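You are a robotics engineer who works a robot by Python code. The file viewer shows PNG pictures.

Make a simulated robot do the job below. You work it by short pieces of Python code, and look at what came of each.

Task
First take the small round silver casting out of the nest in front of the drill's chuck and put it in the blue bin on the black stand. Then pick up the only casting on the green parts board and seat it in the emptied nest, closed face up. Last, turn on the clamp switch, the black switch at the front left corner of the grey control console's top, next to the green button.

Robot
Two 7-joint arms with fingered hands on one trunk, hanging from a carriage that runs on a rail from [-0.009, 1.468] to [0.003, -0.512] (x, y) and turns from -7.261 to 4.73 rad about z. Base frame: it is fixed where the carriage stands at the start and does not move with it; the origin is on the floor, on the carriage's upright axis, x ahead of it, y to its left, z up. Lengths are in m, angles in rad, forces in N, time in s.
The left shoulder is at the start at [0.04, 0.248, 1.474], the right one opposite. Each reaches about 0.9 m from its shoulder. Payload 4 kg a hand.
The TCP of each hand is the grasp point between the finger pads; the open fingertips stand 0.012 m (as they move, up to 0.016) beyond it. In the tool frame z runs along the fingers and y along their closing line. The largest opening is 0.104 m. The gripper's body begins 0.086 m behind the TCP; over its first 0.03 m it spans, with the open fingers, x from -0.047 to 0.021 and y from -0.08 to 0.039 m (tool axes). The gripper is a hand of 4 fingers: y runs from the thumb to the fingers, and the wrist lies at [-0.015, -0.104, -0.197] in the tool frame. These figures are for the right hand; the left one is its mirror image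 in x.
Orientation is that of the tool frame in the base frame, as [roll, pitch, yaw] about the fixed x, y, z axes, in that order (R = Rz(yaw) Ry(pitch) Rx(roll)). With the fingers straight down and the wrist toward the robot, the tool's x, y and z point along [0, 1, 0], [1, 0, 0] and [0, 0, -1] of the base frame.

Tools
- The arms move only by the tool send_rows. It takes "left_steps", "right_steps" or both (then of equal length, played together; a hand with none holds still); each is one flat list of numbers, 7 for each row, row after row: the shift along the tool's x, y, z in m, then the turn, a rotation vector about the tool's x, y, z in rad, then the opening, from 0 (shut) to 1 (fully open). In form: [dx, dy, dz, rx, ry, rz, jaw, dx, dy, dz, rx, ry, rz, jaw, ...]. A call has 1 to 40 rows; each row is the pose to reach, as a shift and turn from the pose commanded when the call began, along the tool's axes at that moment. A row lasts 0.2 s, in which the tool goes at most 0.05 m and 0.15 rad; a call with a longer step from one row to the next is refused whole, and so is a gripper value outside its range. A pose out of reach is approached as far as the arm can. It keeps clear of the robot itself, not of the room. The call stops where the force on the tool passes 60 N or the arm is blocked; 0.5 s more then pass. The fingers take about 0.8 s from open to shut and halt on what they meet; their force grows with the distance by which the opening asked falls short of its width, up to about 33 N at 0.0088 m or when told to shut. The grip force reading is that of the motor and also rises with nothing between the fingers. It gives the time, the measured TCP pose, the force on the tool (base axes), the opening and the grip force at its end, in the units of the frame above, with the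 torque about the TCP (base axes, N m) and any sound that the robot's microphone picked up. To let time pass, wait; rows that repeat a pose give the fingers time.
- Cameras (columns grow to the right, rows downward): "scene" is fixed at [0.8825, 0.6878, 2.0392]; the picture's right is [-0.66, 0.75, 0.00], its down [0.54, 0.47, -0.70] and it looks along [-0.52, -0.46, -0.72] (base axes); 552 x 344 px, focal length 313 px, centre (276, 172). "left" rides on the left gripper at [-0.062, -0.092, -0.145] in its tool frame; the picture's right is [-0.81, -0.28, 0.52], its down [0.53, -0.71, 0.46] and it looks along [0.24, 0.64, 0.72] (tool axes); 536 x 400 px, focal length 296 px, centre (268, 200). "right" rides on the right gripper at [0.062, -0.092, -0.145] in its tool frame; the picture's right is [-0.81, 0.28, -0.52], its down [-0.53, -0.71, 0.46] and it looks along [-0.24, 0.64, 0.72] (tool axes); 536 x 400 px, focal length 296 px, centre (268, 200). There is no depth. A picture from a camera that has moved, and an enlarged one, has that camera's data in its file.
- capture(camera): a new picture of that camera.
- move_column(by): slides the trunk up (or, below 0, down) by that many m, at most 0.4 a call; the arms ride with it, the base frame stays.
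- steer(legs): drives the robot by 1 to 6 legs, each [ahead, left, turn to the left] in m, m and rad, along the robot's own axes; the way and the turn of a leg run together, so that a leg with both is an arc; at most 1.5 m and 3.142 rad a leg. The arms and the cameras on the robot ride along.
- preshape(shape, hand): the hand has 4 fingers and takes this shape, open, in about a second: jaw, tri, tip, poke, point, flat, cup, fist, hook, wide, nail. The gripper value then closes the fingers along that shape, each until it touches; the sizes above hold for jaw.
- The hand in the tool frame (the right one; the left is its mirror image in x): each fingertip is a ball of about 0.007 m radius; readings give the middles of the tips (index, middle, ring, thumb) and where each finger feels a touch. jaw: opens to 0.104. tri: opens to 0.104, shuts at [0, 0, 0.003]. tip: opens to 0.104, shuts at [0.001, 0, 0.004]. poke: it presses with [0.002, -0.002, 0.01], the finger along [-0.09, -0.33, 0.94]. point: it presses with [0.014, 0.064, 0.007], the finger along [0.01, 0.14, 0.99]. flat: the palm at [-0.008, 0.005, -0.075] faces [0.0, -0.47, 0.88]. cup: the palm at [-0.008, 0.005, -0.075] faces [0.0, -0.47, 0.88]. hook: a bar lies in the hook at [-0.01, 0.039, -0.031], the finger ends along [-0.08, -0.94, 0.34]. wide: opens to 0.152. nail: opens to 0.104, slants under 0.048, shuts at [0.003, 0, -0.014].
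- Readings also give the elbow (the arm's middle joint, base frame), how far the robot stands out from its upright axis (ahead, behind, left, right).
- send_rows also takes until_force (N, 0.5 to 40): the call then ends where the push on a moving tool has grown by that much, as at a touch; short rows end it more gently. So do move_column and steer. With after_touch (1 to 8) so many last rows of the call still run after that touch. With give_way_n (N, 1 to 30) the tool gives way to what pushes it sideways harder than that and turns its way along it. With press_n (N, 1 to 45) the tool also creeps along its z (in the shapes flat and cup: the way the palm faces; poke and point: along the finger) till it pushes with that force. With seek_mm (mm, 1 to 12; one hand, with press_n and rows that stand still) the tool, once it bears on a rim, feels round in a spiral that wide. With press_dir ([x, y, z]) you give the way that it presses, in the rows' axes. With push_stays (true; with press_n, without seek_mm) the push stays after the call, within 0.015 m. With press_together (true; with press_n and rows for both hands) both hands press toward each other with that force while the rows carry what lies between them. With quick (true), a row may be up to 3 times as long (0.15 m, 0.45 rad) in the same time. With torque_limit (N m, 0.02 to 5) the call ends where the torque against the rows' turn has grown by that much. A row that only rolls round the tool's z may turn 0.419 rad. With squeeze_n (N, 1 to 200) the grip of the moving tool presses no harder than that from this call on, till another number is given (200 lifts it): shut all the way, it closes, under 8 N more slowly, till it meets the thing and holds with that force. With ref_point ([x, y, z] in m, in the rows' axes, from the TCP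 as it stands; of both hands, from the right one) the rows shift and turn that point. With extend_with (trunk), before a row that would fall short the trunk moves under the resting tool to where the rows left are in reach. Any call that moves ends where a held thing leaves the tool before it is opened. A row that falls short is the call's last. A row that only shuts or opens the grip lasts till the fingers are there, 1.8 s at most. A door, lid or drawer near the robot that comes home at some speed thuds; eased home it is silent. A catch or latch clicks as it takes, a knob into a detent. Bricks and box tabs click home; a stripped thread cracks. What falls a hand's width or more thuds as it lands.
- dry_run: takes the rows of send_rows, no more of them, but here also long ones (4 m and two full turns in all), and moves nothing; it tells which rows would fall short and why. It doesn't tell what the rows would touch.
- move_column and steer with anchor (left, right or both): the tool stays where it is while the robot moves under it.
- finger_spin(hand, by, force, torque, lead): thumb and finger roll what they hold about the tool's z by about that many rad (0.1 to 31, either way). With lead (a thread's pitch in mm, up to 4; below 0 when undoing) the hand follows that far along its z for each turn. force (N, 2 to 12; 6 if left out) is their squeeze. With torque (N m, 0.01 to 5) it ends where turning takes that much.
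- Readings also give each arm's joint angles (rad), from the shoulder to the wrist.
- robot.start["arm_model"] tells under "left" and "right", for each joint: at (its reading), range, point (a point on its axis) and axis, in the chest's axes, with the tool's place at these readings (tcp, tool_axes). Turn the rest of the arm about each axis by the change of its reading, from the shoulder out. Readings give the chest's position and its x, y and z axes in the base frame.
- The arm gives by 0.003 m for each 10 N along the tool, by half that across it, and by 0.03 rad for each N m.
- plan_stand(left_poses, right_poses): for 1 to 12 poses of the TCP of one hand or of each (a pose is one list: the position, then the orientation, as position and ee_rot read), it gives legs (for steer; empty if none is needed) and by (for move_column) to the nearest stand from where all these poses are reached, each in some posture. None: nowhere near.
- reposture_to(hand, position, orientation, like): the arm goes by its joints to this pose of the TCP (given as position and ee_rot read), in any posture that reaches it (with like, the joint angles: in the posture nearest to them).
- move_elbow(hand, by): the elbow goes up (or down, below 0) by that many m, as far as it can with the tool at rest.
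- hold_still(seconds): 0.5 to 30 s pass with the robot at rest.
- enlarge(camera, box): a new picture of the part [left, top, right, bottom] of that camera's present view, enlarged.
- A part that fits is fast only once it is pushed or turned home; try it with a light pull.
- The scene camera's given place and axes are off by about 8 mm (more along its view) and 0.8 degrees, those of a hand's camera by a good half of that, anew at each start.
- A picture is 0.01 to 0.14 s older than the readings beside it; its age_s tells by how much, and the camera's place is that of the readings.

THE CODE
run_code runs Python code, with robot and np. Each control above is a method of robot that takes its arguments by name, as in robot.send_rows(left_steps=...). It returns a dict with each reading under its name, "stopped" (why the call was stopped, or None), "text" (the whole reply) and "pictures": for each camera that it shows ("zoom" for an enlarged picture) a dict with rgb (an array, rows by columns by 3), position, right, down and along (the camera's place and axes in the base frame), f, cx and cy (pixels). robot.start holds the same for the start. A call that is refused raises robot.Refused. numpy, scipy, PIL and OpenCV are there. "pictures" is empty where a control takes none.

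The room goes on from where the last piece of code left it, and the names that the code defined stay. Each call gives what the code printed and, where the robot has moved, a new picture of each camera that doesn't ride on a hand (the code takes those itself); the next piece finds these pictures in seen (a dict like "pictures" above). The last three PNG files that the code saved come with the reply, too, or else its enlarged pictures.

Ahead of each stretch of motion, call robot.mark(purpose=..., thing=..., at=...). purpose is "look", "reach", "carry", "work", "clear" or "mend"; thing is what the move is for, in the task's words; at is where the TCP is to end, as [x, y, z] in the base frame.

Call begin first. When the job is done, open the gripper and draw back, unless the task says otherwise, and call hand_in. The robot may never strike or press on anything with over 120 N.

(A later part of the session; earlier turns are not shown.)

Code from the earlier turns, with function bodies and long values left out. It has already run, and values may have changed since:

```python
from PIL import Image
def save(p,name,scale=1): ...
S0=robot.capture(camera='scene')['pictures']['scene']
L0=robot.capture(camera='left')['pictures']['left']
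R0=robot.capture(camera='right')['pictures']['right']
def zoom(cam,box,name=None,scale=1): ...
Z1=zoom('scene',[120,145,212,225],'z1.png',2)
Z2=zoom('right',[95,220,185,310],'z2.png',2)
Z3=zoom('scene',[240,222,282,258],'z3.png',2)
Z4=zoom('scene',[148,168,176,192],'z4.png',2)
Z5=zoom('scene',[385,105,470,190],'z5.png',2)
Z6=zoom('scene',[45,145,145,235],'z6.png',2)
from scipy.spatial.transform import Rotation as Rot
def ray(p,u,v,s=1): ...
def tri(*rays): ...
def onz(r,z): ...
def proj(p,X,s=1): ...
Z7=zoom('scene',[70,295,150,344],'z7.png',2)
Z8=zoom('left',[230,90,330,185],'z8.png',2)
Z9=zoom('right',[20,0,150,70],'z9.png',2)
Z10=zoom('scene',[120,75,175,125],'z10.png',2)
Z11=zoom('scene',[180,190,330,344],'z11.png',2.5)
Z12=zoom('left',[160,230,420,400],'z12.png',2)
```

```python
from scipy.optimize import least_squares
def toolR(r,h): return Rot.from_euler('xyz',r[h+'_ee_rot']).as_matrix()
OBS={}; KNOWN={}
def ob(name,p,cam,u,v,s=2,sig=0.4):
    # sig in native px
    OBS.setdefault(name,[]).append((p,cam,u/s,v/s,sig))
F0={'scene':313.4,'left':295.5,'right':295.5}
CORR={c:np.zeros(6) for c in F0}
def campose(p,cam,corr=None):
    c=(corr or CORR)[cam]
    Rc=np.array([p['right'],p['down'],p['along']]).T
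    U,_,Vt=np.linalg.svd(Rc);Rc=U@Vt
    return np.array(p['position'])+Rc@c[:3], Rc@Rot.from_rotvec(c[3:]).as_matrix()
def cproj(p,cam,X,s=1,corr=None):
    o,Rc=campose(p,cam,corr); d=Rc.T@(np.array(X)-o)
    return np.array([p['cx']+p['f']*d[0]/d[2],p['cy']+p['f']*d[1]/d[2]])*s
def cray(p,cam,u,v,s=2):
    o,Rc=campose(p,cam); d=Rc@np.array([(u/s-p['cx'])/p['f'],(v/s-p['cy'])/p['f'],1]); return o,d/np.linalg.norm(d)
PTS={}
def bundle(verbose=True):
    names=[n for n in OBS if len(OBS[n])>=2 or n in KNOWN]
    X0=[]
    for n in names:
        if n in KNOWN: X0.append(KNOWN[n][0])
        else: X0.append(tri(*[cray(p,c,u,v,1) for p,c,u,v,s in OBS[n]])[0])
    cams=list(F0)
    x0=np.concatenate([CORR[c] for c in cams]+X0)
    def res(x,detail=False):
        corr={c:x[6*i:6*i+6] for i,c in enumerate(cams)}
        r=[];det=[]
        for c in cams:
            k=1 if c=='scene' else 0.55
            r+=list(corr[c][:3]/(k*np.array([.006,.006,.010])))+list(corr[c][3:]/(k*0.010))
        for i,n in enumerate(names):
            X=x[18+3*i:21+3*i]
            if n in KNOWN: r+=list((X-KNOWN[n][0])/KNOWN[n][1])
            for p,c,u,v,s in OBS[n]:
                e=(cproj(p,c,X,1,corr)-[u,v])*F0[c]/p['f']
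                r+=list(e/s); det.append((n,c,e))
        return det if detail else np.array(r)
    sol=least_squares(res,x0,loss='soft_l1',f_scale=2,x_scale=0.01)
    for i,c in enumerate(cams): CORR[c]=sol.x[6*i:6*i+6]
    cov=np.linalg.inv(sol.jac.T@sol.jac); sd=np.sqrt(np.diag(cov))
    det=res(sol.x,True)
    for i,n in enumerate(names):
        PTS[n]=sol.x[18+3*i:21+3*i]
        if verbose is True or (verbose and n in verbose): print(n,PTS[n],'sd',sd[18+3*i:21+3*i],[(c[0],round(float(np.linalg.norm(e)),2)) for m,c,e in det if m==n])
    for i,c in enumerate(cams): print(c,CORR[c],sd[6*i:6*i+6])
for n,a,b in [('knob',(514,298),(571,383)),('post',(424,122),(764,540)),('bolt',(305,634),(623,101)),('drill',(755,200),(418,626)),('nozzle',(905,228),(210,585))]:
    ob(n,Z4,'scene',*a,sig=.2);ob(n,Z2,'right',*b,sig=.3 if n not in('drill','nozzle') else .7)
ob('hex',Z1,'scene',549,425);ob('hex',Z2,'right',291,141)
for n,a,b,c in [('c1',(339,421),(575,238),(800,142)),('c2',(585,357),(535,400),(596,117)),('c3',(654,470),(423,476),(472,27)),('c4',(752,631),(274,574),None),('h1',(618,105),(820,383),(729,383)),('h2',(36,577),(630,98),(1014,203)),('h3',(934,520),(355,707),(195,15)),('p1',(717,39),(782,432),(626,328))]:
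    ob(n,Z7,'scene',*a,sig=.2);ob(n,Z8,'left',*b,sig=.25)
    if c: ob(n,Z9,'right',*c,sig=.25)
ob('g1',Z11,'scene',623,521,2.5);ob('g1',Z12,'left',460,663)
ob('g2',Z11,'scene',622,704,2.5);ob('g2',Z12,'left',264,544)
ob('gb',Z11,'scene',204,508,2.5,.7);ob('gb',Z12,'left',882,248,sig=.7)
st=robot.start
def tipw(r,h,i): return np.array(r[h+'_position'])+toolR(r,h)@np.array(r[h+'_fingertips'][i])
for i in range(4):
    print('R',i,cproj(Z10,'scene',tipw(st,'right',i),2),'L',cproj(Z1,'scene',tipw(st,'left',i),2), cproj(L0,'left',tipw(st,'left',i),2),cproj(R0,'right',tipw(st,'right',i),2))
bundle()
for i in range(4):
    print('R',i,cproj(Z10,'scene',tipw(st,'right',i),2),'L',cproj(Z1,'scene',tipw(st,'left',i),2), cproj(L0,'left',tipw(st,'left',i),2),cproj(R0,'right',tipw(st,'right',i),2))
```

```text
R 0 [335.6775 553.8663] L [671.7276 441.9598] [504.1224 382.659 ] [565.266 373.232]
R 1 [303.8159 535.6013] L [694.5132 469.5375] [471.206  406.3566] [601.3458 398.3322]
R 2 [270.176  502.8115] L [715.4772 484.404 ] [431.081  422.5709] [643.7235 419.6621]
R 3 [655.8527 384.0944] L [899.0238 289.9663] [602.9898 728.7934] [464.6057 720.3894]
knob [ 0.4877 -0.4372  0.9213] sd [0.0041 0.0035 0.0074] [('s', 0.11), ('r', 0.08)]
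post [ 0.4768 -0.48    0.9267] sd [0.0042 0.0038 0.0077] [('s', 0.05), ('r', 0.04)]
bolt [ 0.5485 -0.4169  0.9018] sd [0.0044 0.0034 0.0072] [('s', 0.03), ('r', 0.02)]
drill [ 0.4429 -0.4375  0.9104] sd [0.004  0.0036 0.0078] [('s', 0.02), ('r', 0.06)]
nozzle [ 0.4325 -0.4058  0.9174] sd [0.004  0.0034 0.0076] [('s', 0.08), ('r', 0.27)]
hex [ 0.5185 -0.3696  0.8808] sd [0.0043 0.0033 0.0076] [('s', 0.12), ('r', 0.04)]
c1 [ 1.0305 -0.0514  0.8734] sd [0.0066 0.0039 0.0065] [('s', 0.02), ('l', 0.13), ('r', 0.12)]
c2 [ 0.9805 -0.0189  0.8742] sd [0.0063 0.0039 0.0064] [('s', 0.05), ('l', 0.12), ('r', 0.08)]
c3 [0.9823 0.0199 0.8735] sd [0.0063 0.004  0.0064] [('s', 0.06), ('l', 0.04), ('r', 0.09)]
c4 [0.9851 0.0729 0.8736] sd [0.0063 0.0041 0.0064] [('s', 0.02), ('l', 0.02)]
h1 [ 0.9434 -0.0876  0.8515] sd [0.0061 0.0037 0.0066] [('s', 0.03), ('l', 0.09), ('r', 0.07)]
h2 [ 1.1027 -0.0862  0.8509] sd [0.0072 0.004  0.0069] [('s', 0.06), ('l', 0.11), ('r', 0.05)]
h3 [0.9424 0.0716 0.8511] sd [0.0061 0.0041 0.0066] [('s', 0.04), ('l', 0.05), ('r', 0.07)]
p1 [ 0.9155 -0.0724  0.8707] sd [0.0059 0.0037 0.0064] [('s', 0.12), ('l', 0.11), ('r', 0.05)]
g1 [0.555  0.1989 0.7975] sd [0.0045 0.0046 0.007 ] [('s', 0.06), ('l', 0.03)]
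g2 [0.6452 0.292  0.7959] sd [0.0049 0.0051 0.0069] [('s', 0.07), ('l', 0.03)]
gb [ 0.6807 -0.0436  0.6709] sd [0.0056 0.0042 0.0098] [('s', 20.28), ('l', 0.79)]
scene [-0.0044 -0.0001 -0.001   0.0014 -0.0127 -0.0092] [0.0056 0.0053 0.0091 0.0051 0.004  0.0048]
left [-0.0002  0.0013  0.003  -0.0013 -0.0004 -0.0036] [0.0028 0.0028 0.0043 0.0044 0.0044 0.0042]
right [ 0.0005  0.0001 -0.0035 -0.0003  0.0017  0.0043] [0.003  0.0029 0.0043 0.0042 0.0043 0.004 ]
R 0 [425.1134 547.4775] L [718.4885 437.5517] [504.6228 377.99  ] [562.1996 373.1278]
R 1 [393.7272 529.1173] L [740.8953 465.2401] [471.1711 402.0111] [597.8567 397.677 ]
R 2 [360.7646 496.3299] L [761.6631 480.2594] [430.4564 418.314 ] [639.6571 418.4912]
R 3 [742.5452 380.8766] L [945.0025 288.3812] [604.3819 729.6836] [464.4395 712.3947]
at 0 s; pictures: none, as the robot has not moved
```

```python
del OBS['gb']
for n,p,h,i,uv in [('Ri',Z10,'right',0,(420,547)),('Rt',Z10,'right',3,(740,378)),('Lt',Z1,'left',3,(945,288))]:
    KNOWN[n]=(tipw(st,h,i),0.002); ob(n,p,'scene',*uv)
bundle()
import cv2
def overlay(p,cam,curves,name,s=2):
    im=np.array(Image.fromarray(np.asarray(p['rgb']).astype('uint8')).resize((int(p['rgb'].shape[1]*s),int(p['rgb'].shape[0]*s)),Image.LANCZOS))
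    cols=[(255,0,0),(0,255,0),(255,255,0),(0,255,255),(255,0,255),(255,128,0)]
    for k,c in enumerate(curves):
        pts=np.array([cproj(p,cam,X,s) for X in np.atleast_2d(c)])
        for q in pts:
            if np.all(np.abs(q)<5000): cv2.circle(im,(int(round(q[0])),int(round(q[1]))),1 if len(pts)>5 else 3,cols[k%6],-1)
    Image.fromarray(im).save(name)
def circ(c,r,dz=0,n=60):
    a=np.linspace(0,2*np.pi,n,endpoint=False); return np.array(c)+np.c_[r*np.cos(a),r*np.sin(a),np.full(n,dz)]
k=PTS['c2']
overlay(Z8,'left',[circ(k,.014,-.005),circ(k,.0165,-.0225),circ(k,.0025,0)],'o1.png')
k=PTS['knob']
overlay(Z4,'scene',[circ(k,.014,-.005),circ(k,.0165,-.0225),circ(k,.025,-.018),circ(k,.025,-.028)],'o2.png')
overlay(Z2,'right',[circ(k,.014,-.005),circ(k,.0165,-.018),circ(k,.025,-.018),circ(k,.025,-.028)],'o3.png')
zb=(PTS['g1'][2]+PTS['g2'][2])/2
print('board casting',onz(cray(Z3,'scene',541,325),zb+.0225))
```

```text
knob [ 0.4876 -0.4372  0.9212] sd [0.0021 0.0031 0.0041] [('s', 0.11), ('r', 0.08)]
post [ 0.4766 -0.48    0.9266] sd [0.0021 0.0034 0.0043] [('s', 0.06), ('r', 0.04)]
bolt [ 0.5483 -0.4169  0.9019] sd [0.0022 0.0031 0.0041] [('s', 0.03), ('r', 0.02)]
drill [ 0.4428 -0.4375  0.9103] sd [0.0022 0.0032 0.0044] [('s', 0.01), ('r', 0.03)]
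nozzle [ 0.4324 -0.4057  0.9173] sd [0.0022 0.003  0.0042] [('s', 0.07), ('r', 0.24)]
hex [ 0.5184 -0.3696  0.8809] sd [0.0023 0.0029 0.0046] [('s', 0.1), ('r', 0.03)]
c1 [ 1.0296 -0.0519  0.8741] sd [0.0042 0.0033 0.0047] [('s', 0.02), ('l', 0.12), ('r', 0.12)]
c2 [ 0.9796 -0.0195  0.8749] sd [0.0039 0.0032 0.0046] [('s', 0.05), ('l', 0.11), ('r', 0.07)]
c3 [0.9815 0.0193 0.8743] sd [0.004  0.0033 0.0047] [('s', 0.05), ('l', 0.04), ('r', 0.09)]
c4 [0.9843 0.0722 0.8745] sd [0.0041 0.0033 0.0047] [('s', 0.0), ('l', 0.0)]
h1 [ 0.9426 -0.0881  0.8521] sd [0.0037 0.0032 0.0046] [('s', 0.05), ('l', 0.11), ('r', 0.06)]
h2 [ 1.1016 -0.0868  0.8516] sd [0.0046 0.0035 0.005 ] [('s', 0.08), ('l', 0.12), ('r', 0.05)]
h3 [0.9417 0.071  0.8519] sd [0.0039 0.0033 0.0048] [('s', 0.05), ('l', 0.07), ('r', 0.07)]
p1 [ 0.9148 -0.0728  0.8713] sd [0.0035 0.0031 0.0045] [('s', 0.1), ('l', 0.08), ('r', 0.06)]
g1 [0.555  0.1987 0.7989] sd [0.0031 0.0035 0.0051] [('s', 0.07), ('l', 0.03)]
g2 [0.6452 0.2915 0.7974] sd [0.0034 0.0039 0.0052] [('s', 0.02), ('l', 0.01)]
Ri [ 0.462  -0.4856  1.2602] sd [0.0016 0.0019 0.0017] [('s', 0.06)]
Rt [ 0.3441 -0.4911  1.2603] sd [0.0016 0.0018 0.0017] [('s', 0.03)]
Lt [ 0.4559 -0.0283  1.1873] sd [0.0016 0.0018 0.0018] [('s', 0.03)]
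scene [-0.0033  0.      0.0023  0.0009 -0.014  -0.0079] [0.0047 0.0049 0.0076 0.0039 0.0039 0.004 ]
left [-0.0004  0.0014  0.0027 -0.0008 -0.0002 -0.0017] [0.0028 0.0025 0.0021 0.0041 0.0044 0.0039]
right [ 0.0008  0.0001 -0.0035 -0.0005  0.0012  0.0047] [0.0026 0.0029 0.0032 0.004  0.0041 0.0036]
board casting [0.3659 0.1161 0.8206]
at 0 s; pictures: o1.png, o2.png, o3.png
```

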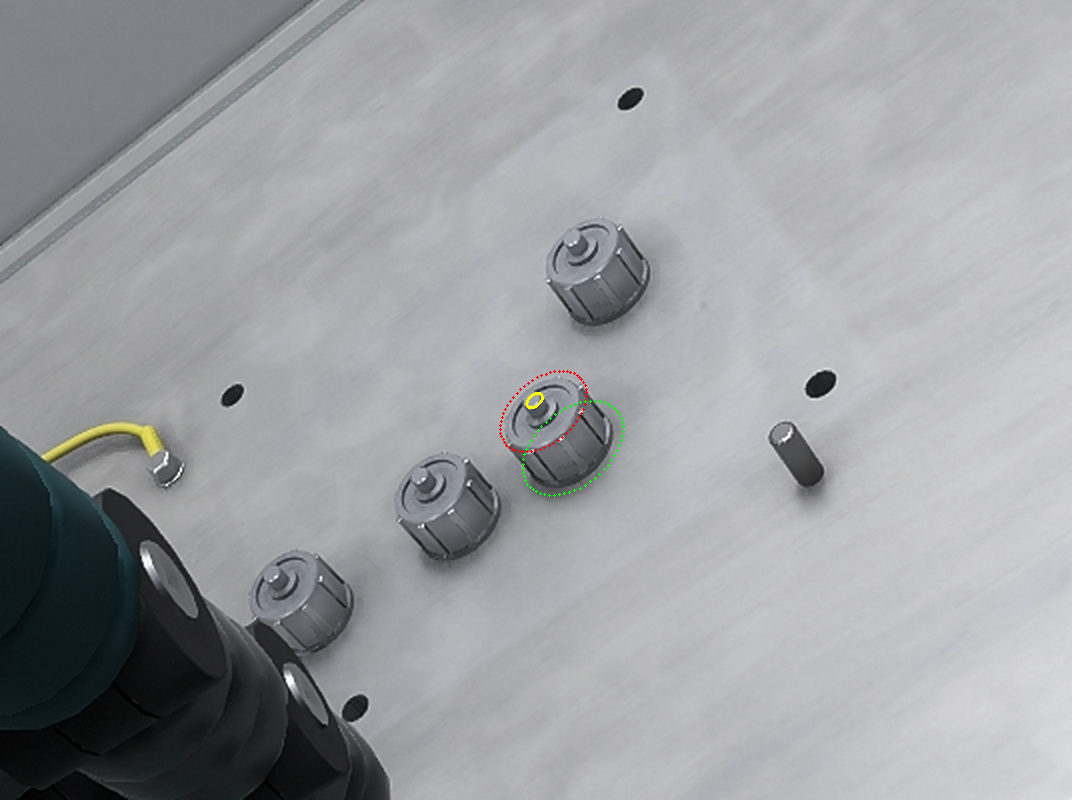

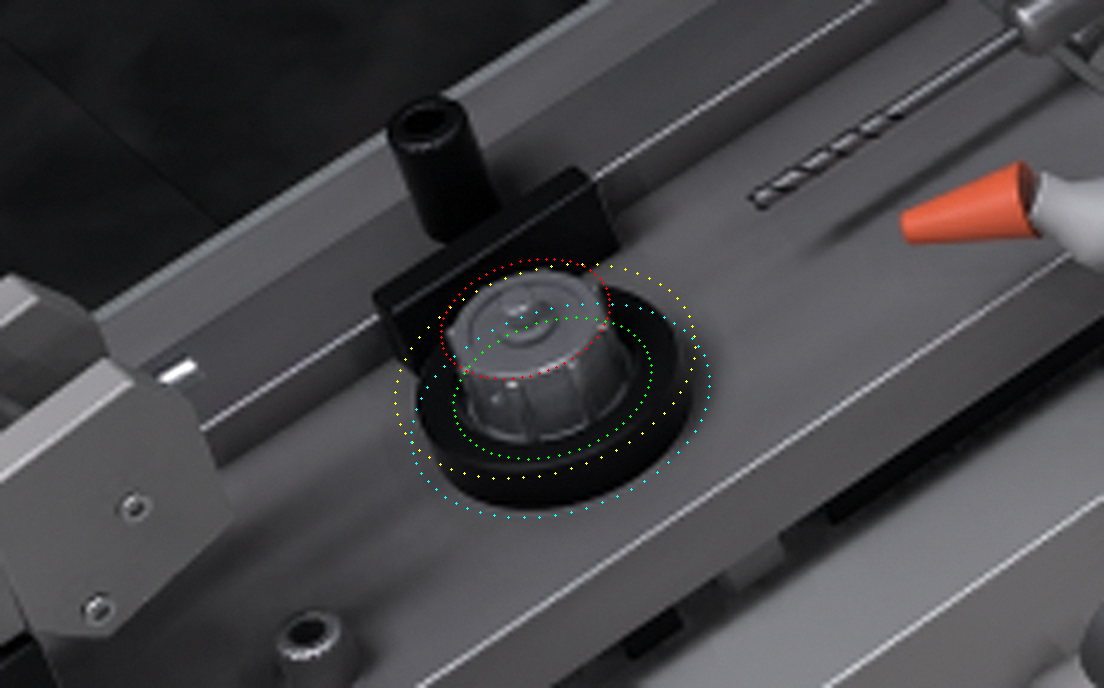

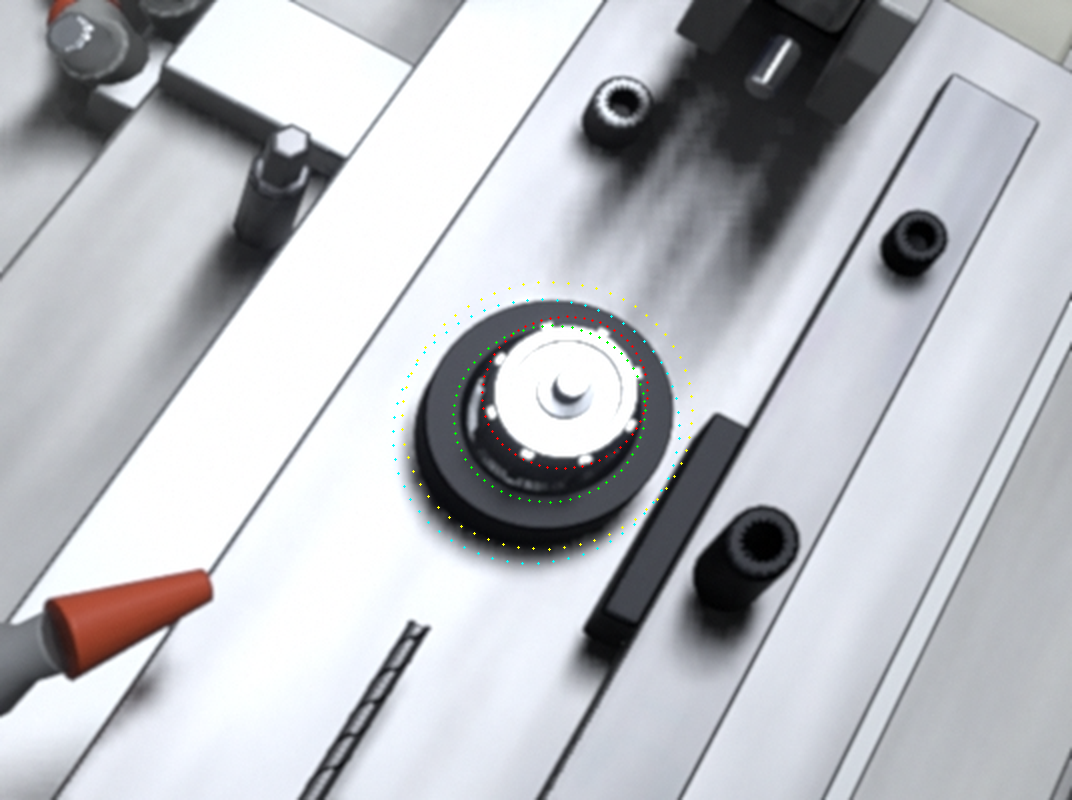

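```python
k=PTS['c2']
overlay(Z8,'left',[circ(k,.0122,-.0055),circ(k,.014,-.0222),circ(k,.0025,0)],'o1.png')
k=PTS['knob']
overlay(Z4,'scene',[circ(k,.0122,-.0055),circ(k,.015,-.0185),circ(k,.0215,-.0185),circ(k,.0215,-.028)],'o2.png')
overlay(Z2,'right',[circ(k,.0122,-.0055),circ(k,.015,-.0185),circ(k,.0215,-.0185),circ(k,.0215,-.028)],'o3.png')
def T2(a,b): return tri(cray(*a),cray(*b))
print('block top corner +x', T2((Z4,'scene',390,312),(Z2,'right',717,413)))
print('block top corner -x', T2((Z4,'scene',596,180),(Z2,'right',608,610)))
print('clamp pin', T2((Z4,'scene',192,367),(Z2,'right',757,88)))
print('clamp bolt head', T2((Z1,'scene',287,245),(R0,'right',383,373)))
print('bin corner', T2((Z6,'scene',661,79),(R0,'right',670,713)))
for uv in [(661,79),(790,187),(378,433),(262,303)]:
    print(uv,[onz(cray(Z6,'scene',*uv),z) for z in (0.85,0.9)])
```

```text
block top corner +x (array([ 0.4997, -0.4629,  0.9091]), [0.0001, 0.0001])
block top corner -x (array([ 0.4586, -0.4634,  0.9096]), [0.0006, 0.0006])
clamp pin (array([ 0.5418, -0.4366,  0.9482]), [0.0002, 0.0002])
clamp bolt head (array([ 0.5853, -0.435 ,  1.0322]), [0.0018, 0.0018])
bin corner (array([ 0.542 , -0.9332,  0.8066]), [0.0002, 0.0002])
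(661, 79) [array([ 0.554 , -0.8764,  0.85  ]), array([ 0.5679, -0.8107,  0.9   ])]
(790, 187) [array([ 0.5487, -0.7035,  0.85  ]), array([ 0.5628, -0.6451,  0.9   ])]
(378, 433) [array([ 0.8381, -0.6973,  0.85  ]), array([ 0.84  , -0.6391,  0.9   ])]
(262, 303) [array([ 0.8413, -0.8673,  0.85  ]), array([ 0.8431, -0.802 ,  0.9   ])]
at 0 s; pictures: o1.png, o2.png, o3.png
```

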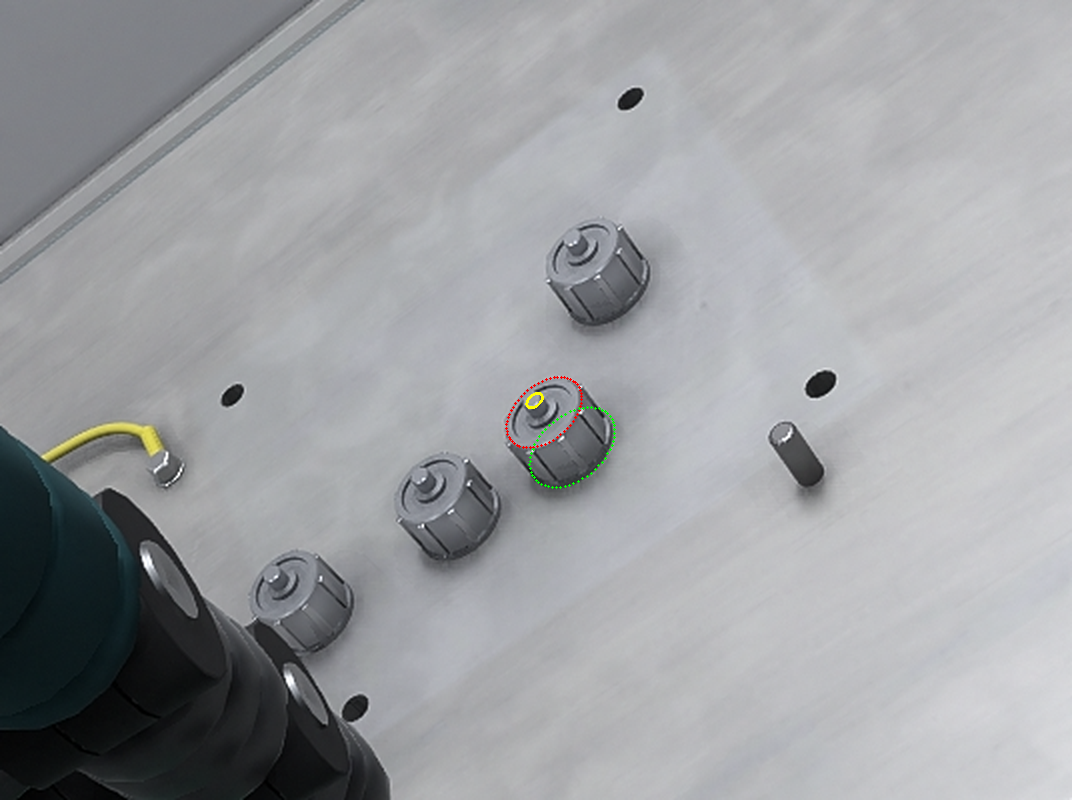

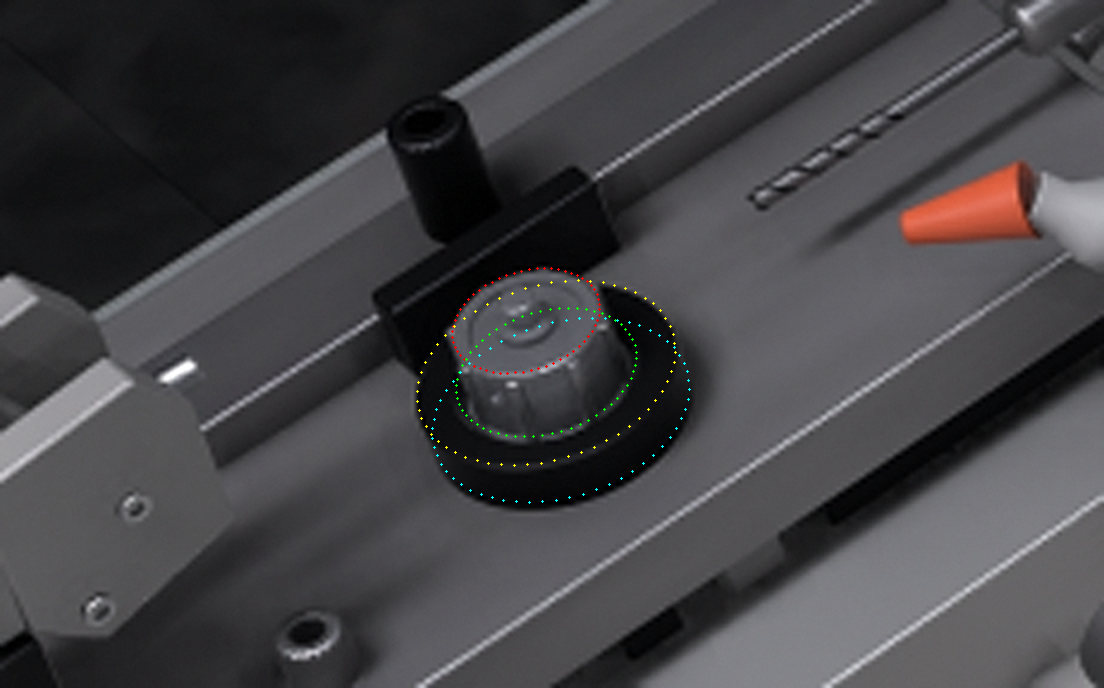

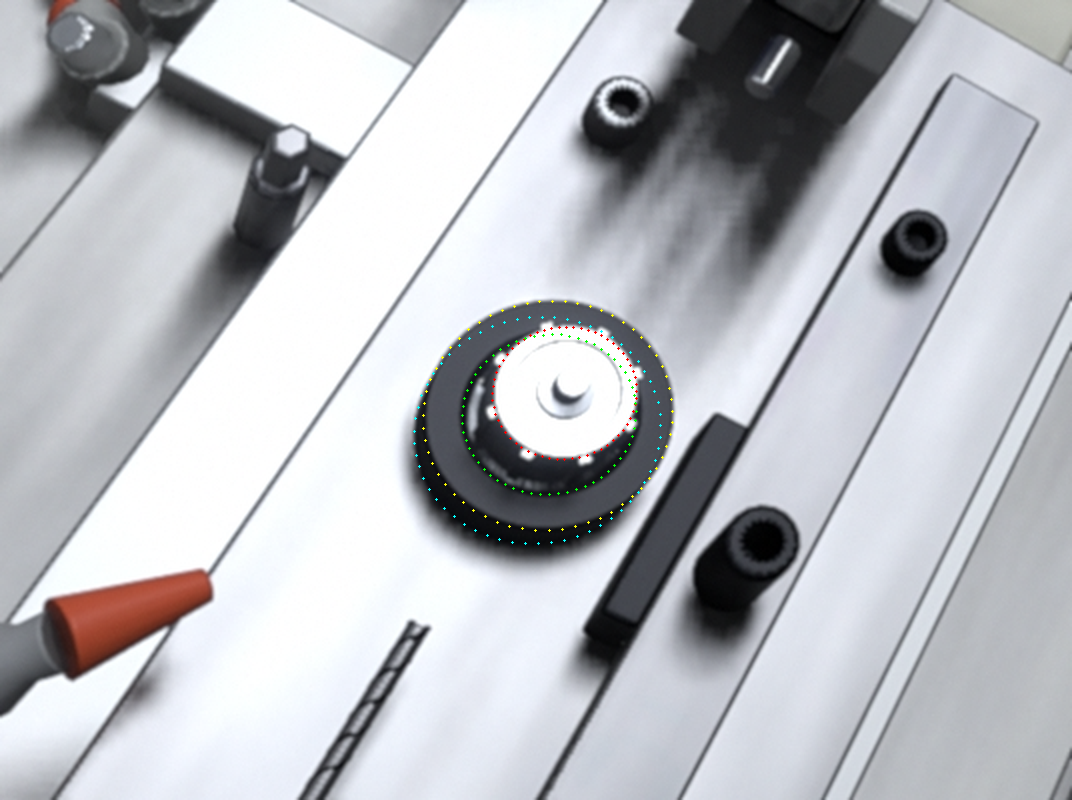

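```python
Z13=zoom('scene',[290,0,552,344],'z13.png',2.5)
Z14=zoom('scene',[170,0,390,190],'z14.png',2.5)
Z15=zoom('scene',[403,150,433,174],'z15.png',2)
```

```text
z13.png (344, 552, 3) {'f': 313.4, 'cx': 276.0, 'cy': 172.0}
z14.png (344, 552, 3) {'f': 567.3, 'cx': 268.8, 'cy': 311.4}
z15.png (344, 552, 3) {'f': 4491.5, 'cx': -1759.3, 'cy': 315.3}
at 0 s; pictures: z13.png, z14.png, z15.png
```

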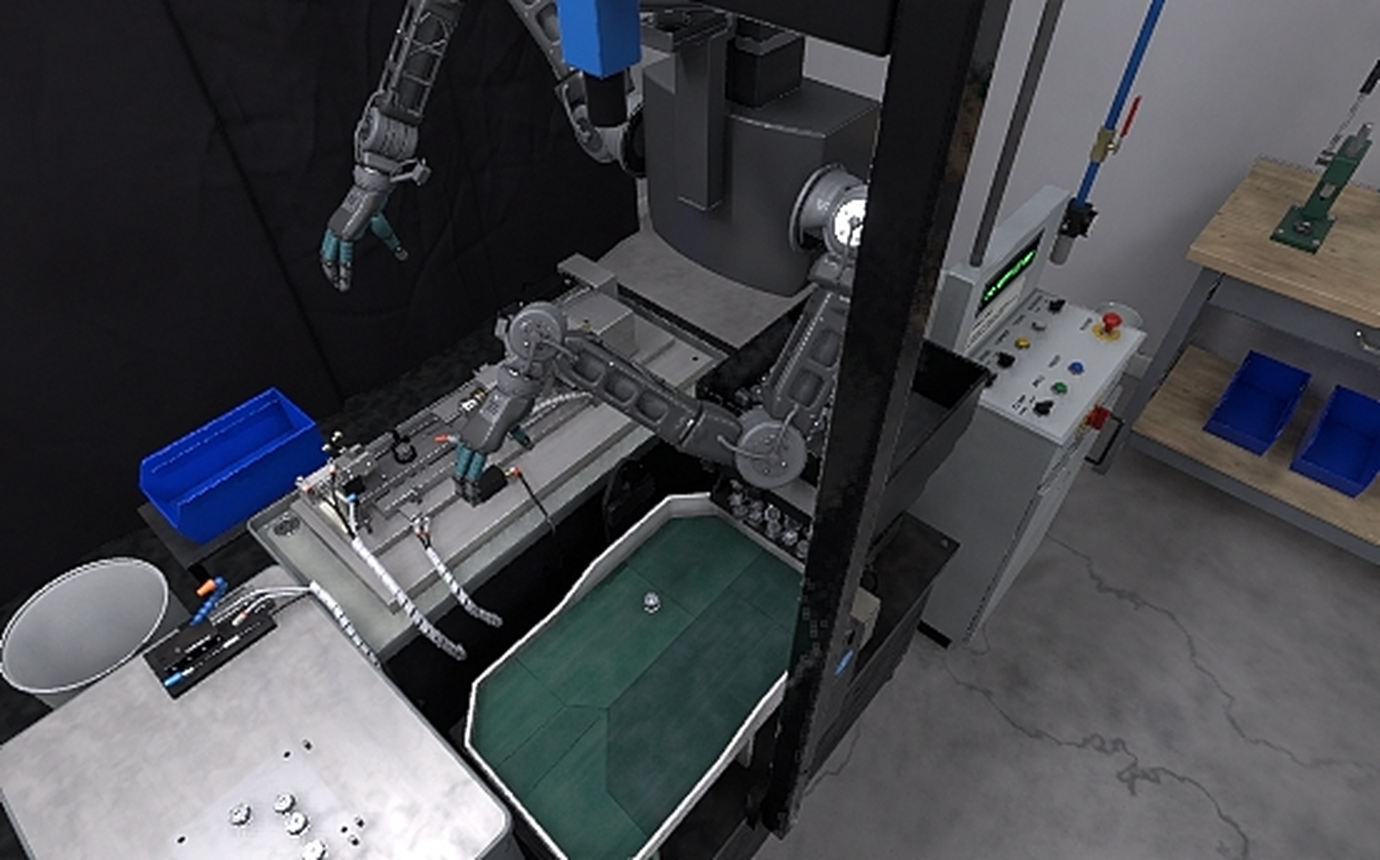

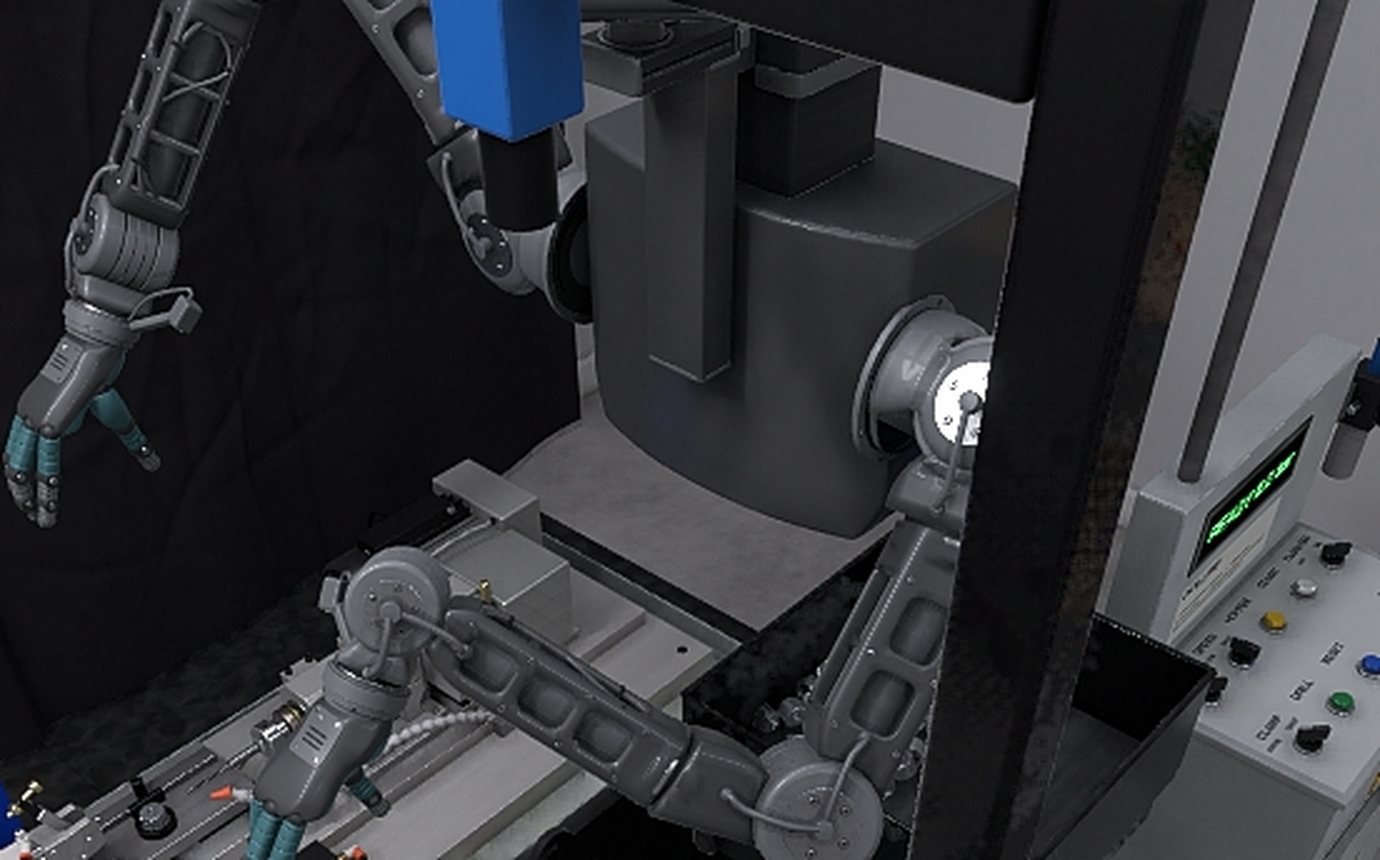

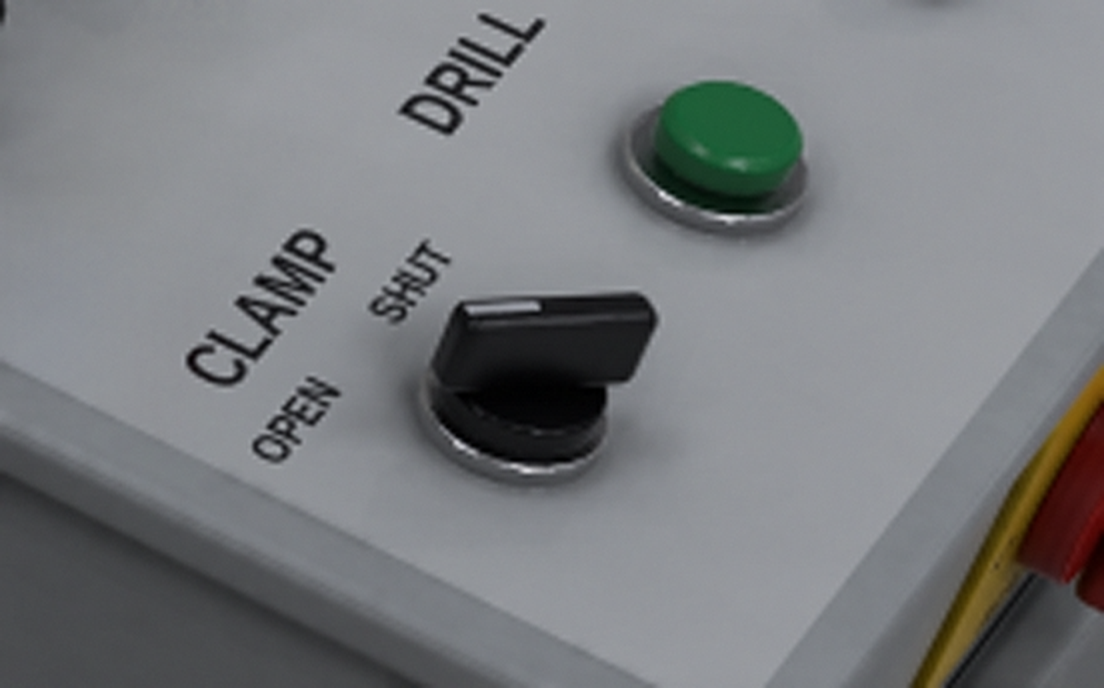

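```python
Z16=zoom('scene',[340,140,460,275],'z16.png',2.5)
Z17=zoom('scene',[270,200,400,344],'z17.png',2.5)
print(onz(cray(S0,'scene',948,648,2.5),0))
for z in (0.8,0.9,1.0,1.1):
    print(z,'corner',onz(cray(Z5,'scene',527,597),z),'switch',onz(cray(Z15,'scene',515,420),z), 'pole',onz(cray(Z14,'scene',1190,478,2.5),z+.2),'hopper',onz(cray(Z14,'scene',1213,665,2.5),z),onz(cray(Z14,'scene',683,697,2.5),z))
for z in (0.6,0.7,0.8):
    print('post foot',onz(cray(Z11,'scene',1012,812,2.5),z))
```

```text
z16.png (344, 552, 3) {'f': 798.5, 'cx': -40.0, 'cy': 81.5}
z17.png (344, 552, 3) {'f': 748.6, 'cx': 135.1, 'cy': -66.9}
[-0.4288  0.4789  0.    ]
0.8 corner [-0.5015  0.5032  0.8   ] switch [-0.5769  0.4251  0.8   ] pole [-0.7048  0.1401  1.    ] hopper [-0.6366  0.2654  0.8   ] [-0.1254 -0.2138  0.8   ]
0.9 corner [-0.3896  0.5178  0.9   ] switch [-0.4589  0.4461  0.9   ] pole [-0.5517  0.1925  1.1   ] hopper [-0.5137  0.2992  0.9   ] [-0.0439 -0.1412  0.9   ]
1.0 corner [-0.2777  0.5325  1.    ] switch [-0.3409  0.467   1.    ] pole [-0.3986  0.245   1.2   ] hopper [-0.3909  0.3331  1.    ] [ 0.0377 -0.0687  1.    ]
1.1 corner [-0.1658  0.5471  1.1   ] switch [-0.2229  0.488   1.1   ] pole [-0.2455  0.2974  1.3   ] hopper [-0.2681  0.3669  1.1   ] [0.1192 0.0039 1.1   ]
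post foot [0.464  0.5068 0.6   ]
post foot [0.4932 0.5191 0.7   ]
post foot [0.5223 0.5315 0.8   ]
at 0 s; pictures: z16.png, z17.png
```

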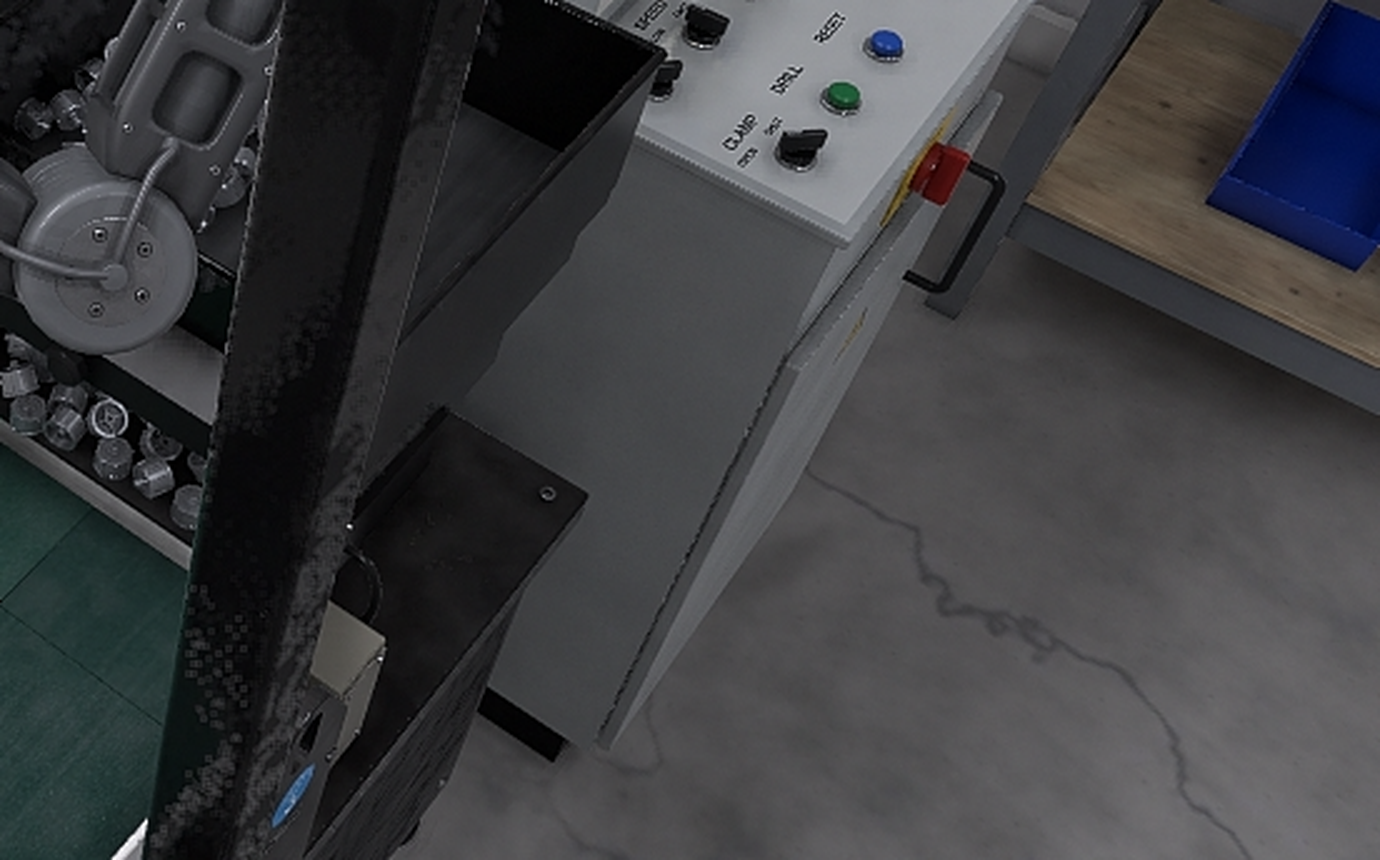

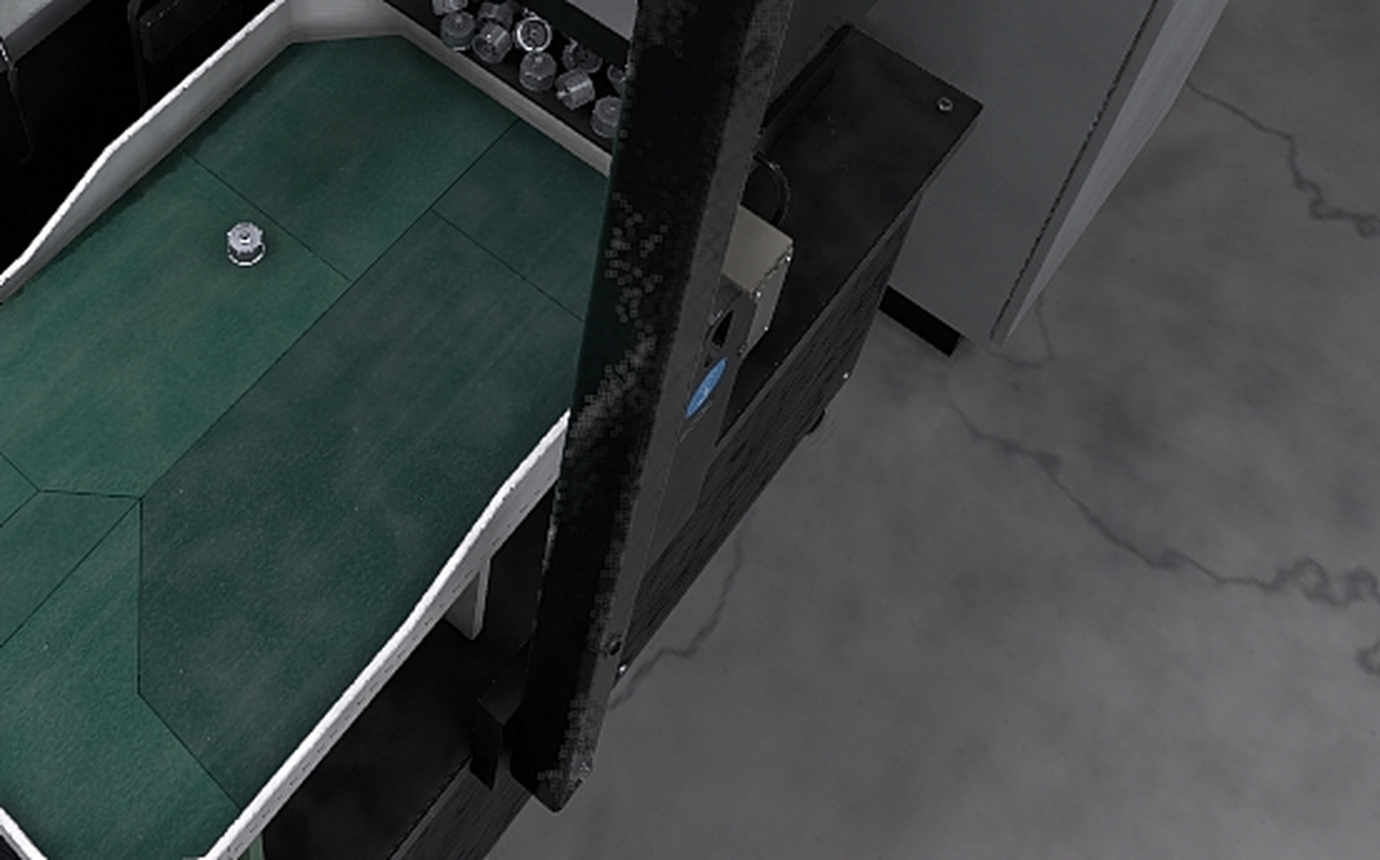

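```python
def onax(r,ax,val):
    o,d=r; return o+d*(val-o[ax])/d[ax]
print('trunk top corner',onax(cray(Z14,'scene',920,245,2.5),1,.16),'bottom',onax(cray(Z14,'scene',855,540,2.5),1,.16))
print('bin floor far corner',onax(cray(Z6,'scene',724,203),1,-.925),onax(cray(Z6,'scene',724,203),0,.545), 'front',onax(cray(Z6,'scene',341,430),1,-.92),'outer',onax(cray(Z6,'scene',448,557),1,-.755))
for uv in [(661,79),(790,187),(378,433),(262,303)]: print(onz(cray(Z6,'scene',*uv),.8066))
for x in (.45,.5,.55): print('lens bottom',onax(cray(Z14,'scene',520,222,2.5),0,x),'beam',onax(cray(Z14,'scene',1020,100,2.5),0,x))
print('motor bracket',onax(cray(Z14,'scene',540,497,2.5),1,-.40),onax(cray(Z14,'scene',470,460,2.5),1,-.5),onax(cray(Z14,'scene',570,562,2.5),1,-.38))
DOWN=[np.pi,0,np.pi/2]
for name,P in [('nest',[.488,-.437,.912]),('bin',[.63,-.84,.70]),('board',[.366,.116,.81])]:
    for h in('right','left'):
        try:
            r=robot.plan_stand(**{h+'_poses':[P+DOWN]}); print(name,h,r['text'] if isinstance(r,dict) else r)
        except Exception as e: print(name,h,e)
r=robot.plan_stand(right_poses=[[.488,-.437,.912]+DOWN,[.63,-.84,.70]+DOWN]);print(r)
```

```text
trunk top corner [0.0414 0.16   1.5778] bottom [0.0841 0.16   1.3444]
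bin floor far corner [ 0.5451 -0.925   0.68  ] [ 0.545  -0.9257  0.6794] front [ 0.8484 -0.92    0.6784] outer [ 0.8472 -0.755   0.6731]
[ 0.542  -0.9334  0.8066]
[ 0.5365 -0.7543  0.8066]
[ 0.8365 -0.7478  0.8066]
[ 0.8397 -0.924   0.8066]
lens bottom [0.45  0.196 1.744] beam [0.45   0.4454 1.8595]
lens bottom [0.5    0.2523 1.7779] beam [0.5    0.473  1.8801]
lens bottom [0.55   0.3087 1.8117] beam [0.55   0.5005 1.9006]
motor bracket [-0.0744 -0.4     1.0481] [-0.0543 -0.5     1.0666] [-0.0977 -0.38    0.9478]
nest right legs: []
by: 0.0
nest left legs: [[0.0019, -0.2937, 0.0]]
by: -0.2
bin right legs: [[0.0029, -0.4437, 0.0], [0.0, 0.0, 0.262]]
by: -0.3
bin left legs: [[0.0029, -0.4437, 0.0], [0.0, 0.0, -1.571]]
by: -0.3
board right legs: []
by: -0.2
board left legs: []
by: 0.0
{'stopped': None, 'text': 'legs: [[0.0024, -0.3701, 0.0], [0.0, 0.0, 0.262]]\nby: -0.3', 'legs': [[0.0024, -0.3701, 0.0], [0.0, 0.0, 0.262]], 'by': -0.3, 'pictures': {}}
at 0 s; pictures: scene
```

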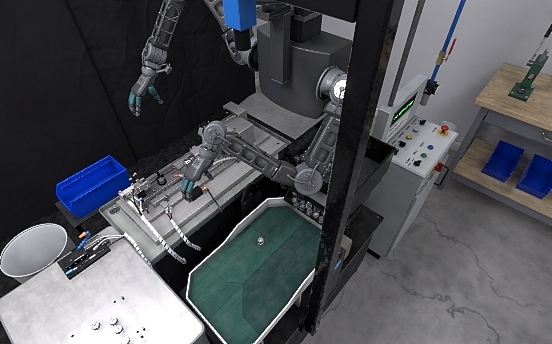

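```python
RD=np.array([[0,1,0],[1,0,0],[0,0,-1.]])
def Rz(a): return Rot.from_rotvec([0,0,a]).as_matrix()
CUR=dict(robot.start)
def upd(r,show=True,hands=('left','right')):
    for k,v in r.items():
        if k not in('pictures','text'): CUR[k]=v
    if show: print(r['text'])
    return r
def pose(h): return np.array(CUR[h+'_position']),toolR(CUR,h)
def mkrows(h,wps):
    p0,R0_=pose(h); out=[]
    for p,R,j in wps:
        out+=list(R0_.T@(np.array(p)-p0))+list(Rot.from_matrix(R0_.T@R).as_rotvec())+[float(np.clip(j,0,1))]
    return [float(x) for x in out]
from scipy.interpolate import CubicSpline
from scipy.spatial.transform import Slerp
def path(h,pts,R1=None,j0=1,j1=None,n=None,v=0.04,w=0.12,rspan=(0,1),jspan=(0,1),start=None):
    # smooth path through pts (Bezier control points), eased in and out
    p0,R0_=pose(h) if start is None else start
    if R1 is None: R1=R0_
    if j1 is None: j1=j0
    C=np.array([p0]+[np.array(p,float) for p in pts])
    t=np.linspace(0,1,400); m=len(C)-1
    from math import comb
    B=sum(comb(m,i)*((t**i*(1-t)**(m-i))[:,None])*C[i] for i in range(m+1))
    sl=np.r_[0,np.cumsum(np.linalg.norm(np.diff(B,axis=0),axis=1))]; L=sl[-1]
    rv=Rot.from_matrix(R0_.T@R1).as_rotvec(); A=np.linalg.norm(rv)
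    def ease(u,a=0.25):
        vm=1/(1-a)
        return np.where(u<a,vm*u*u/(2*a),np.where(u>1-a,1-vm*(1-u)**2/(2*a),vm*(u-a/2)))
    if n is None: n=int(np.ceil(max(L/v,A/w/(rspan[1]-rspan[0]),2)*4/3))
    out=[]
    for u in ease(np.arange(1,n+1)/n):
        p=np.array([np.interp(u*L,sl,B[:,i]) for i in range(3)]) if L>1e-9 else C[-1]
        ur=np.clip((u-rspan[0])/(rspan[1]-rspan[0]),0,1); uj=np.clip((u-jspan[0])/(jspan[1]-jspan[0]),0,1)
        out.append((p,R0_@Rot.from_rotvec(rv*ur).as_matrix(),j0+(j1-j0)*uj))
    return out
def go(h,wps,**kw): return upd(robot.send_rows(**{h+'_steps':mkrows(h,wps)},**kw))
def dry(h,wps):
    r=robot.dry_run(**{h+'_steps':mkrows(h,wps)}); print(r['text']); return r
NEST=PTS['knob'].copy()
r=dry('right',path('right',[[NEST[0],NEST[1],1.05],[NEST[0],NEST[1],.91]],RD,1,.45)); print(r.keys())
robot.mark(purpose='reach',thing='casting in the nest',at=[float(NEST[0]),float(NEST[1]),0.909])
r=upd(robot.preshape(shape='tri',hand='right'))
Zt=zoom('scene',[120,75,175,125],'z10.png',2)
```

```text
right hand would fall short: row 9, 10, 11, 12, 13 (row 9: joint 1 at its end (1 is at the shoulder); short by 0.006 m and 0.0 rad; another posture of the arm reaches the last pose; with extend_with the robot looks for a place from which the rows are in reach)
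right fingertips at the last pose, as now bent (base frame): [[0.546, -0.431, 0.907], [0.547, -0.448, 0.906], [0.547, -0.465, 0.91], [0.429, -0.437, 0.908]]
dict_keys(['stopped', 'text', 'right hand would fall short', 'right fingertips at the last pose, as now bent (base frame)', 'pictures'])
clock: 0.9
left_position: [0.5149, -0.028, 1.1891]
left_ee_rot: [3.141, 0.0, 1.571]
left_wrist_force: [-0.6, -1.0, 0.0]
left_moment: [-0.03, 0.03, -0.05]
left_finger_gap: 0.1037
left_grasp_force: 0.0
left_shape: jaw
left_fingertips: [[-0.0052, 0.0575, 0.0024], [0.0116, 0.0594, 0.0049], [0.0277, 0.0601, 0.0007], [-0.0004, -0.0589, 0.0017]]
left_joint angles: [0.649, 0.105, -0.874, 1.826, 0.072, -1.749, 0.89]
left_elbow: [0.2525, 0.2617, 1.228]
right_position: [0.4034, -0.4916, 1.2629]
right_ee_rot: [3.142, 0.001, 1.569]
right_wrist_force: [0.4, -0.2, 0.0]
right_moment: [0.01, -0.01, 0.01]
right_finger_gap: 0.1019
right_grasp_force: 0.1
right_shape: tri
right_fingertips: [[0.0077, 0.0575, 0.0032], [-0.009, 0.0587, 0.0034], [-0.0247, -0.006, -0.0504], [0.0004, -0.0592, 0.0027]]
right_joint angles: [-0.072, 2.559, -0.689, 2.187, 0.956, 0.119, 1.323]
right_elbow: [0.0821, -0.4417, 1.7335]
trunk travel left (down, up): [-0.596, 0.167]
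robot x, y, heading: [0.0008, -0.0004, 0.001]
stands out: [0.592, 0.094, 0.33, 0.555]
chest position: [-0.0002, 0.0007, 1.4741]
chest axes: [[1.0, 0.0, 0.0], [0.0, 1.0, 0.0], [0.0, 0.0, 1.0]]
z10.png (344, 552, 3) {'f': 2155.9, 'cx': 1160.1, 'cy': 667.4}
at 1 s; pictures: scene, z10.png
```

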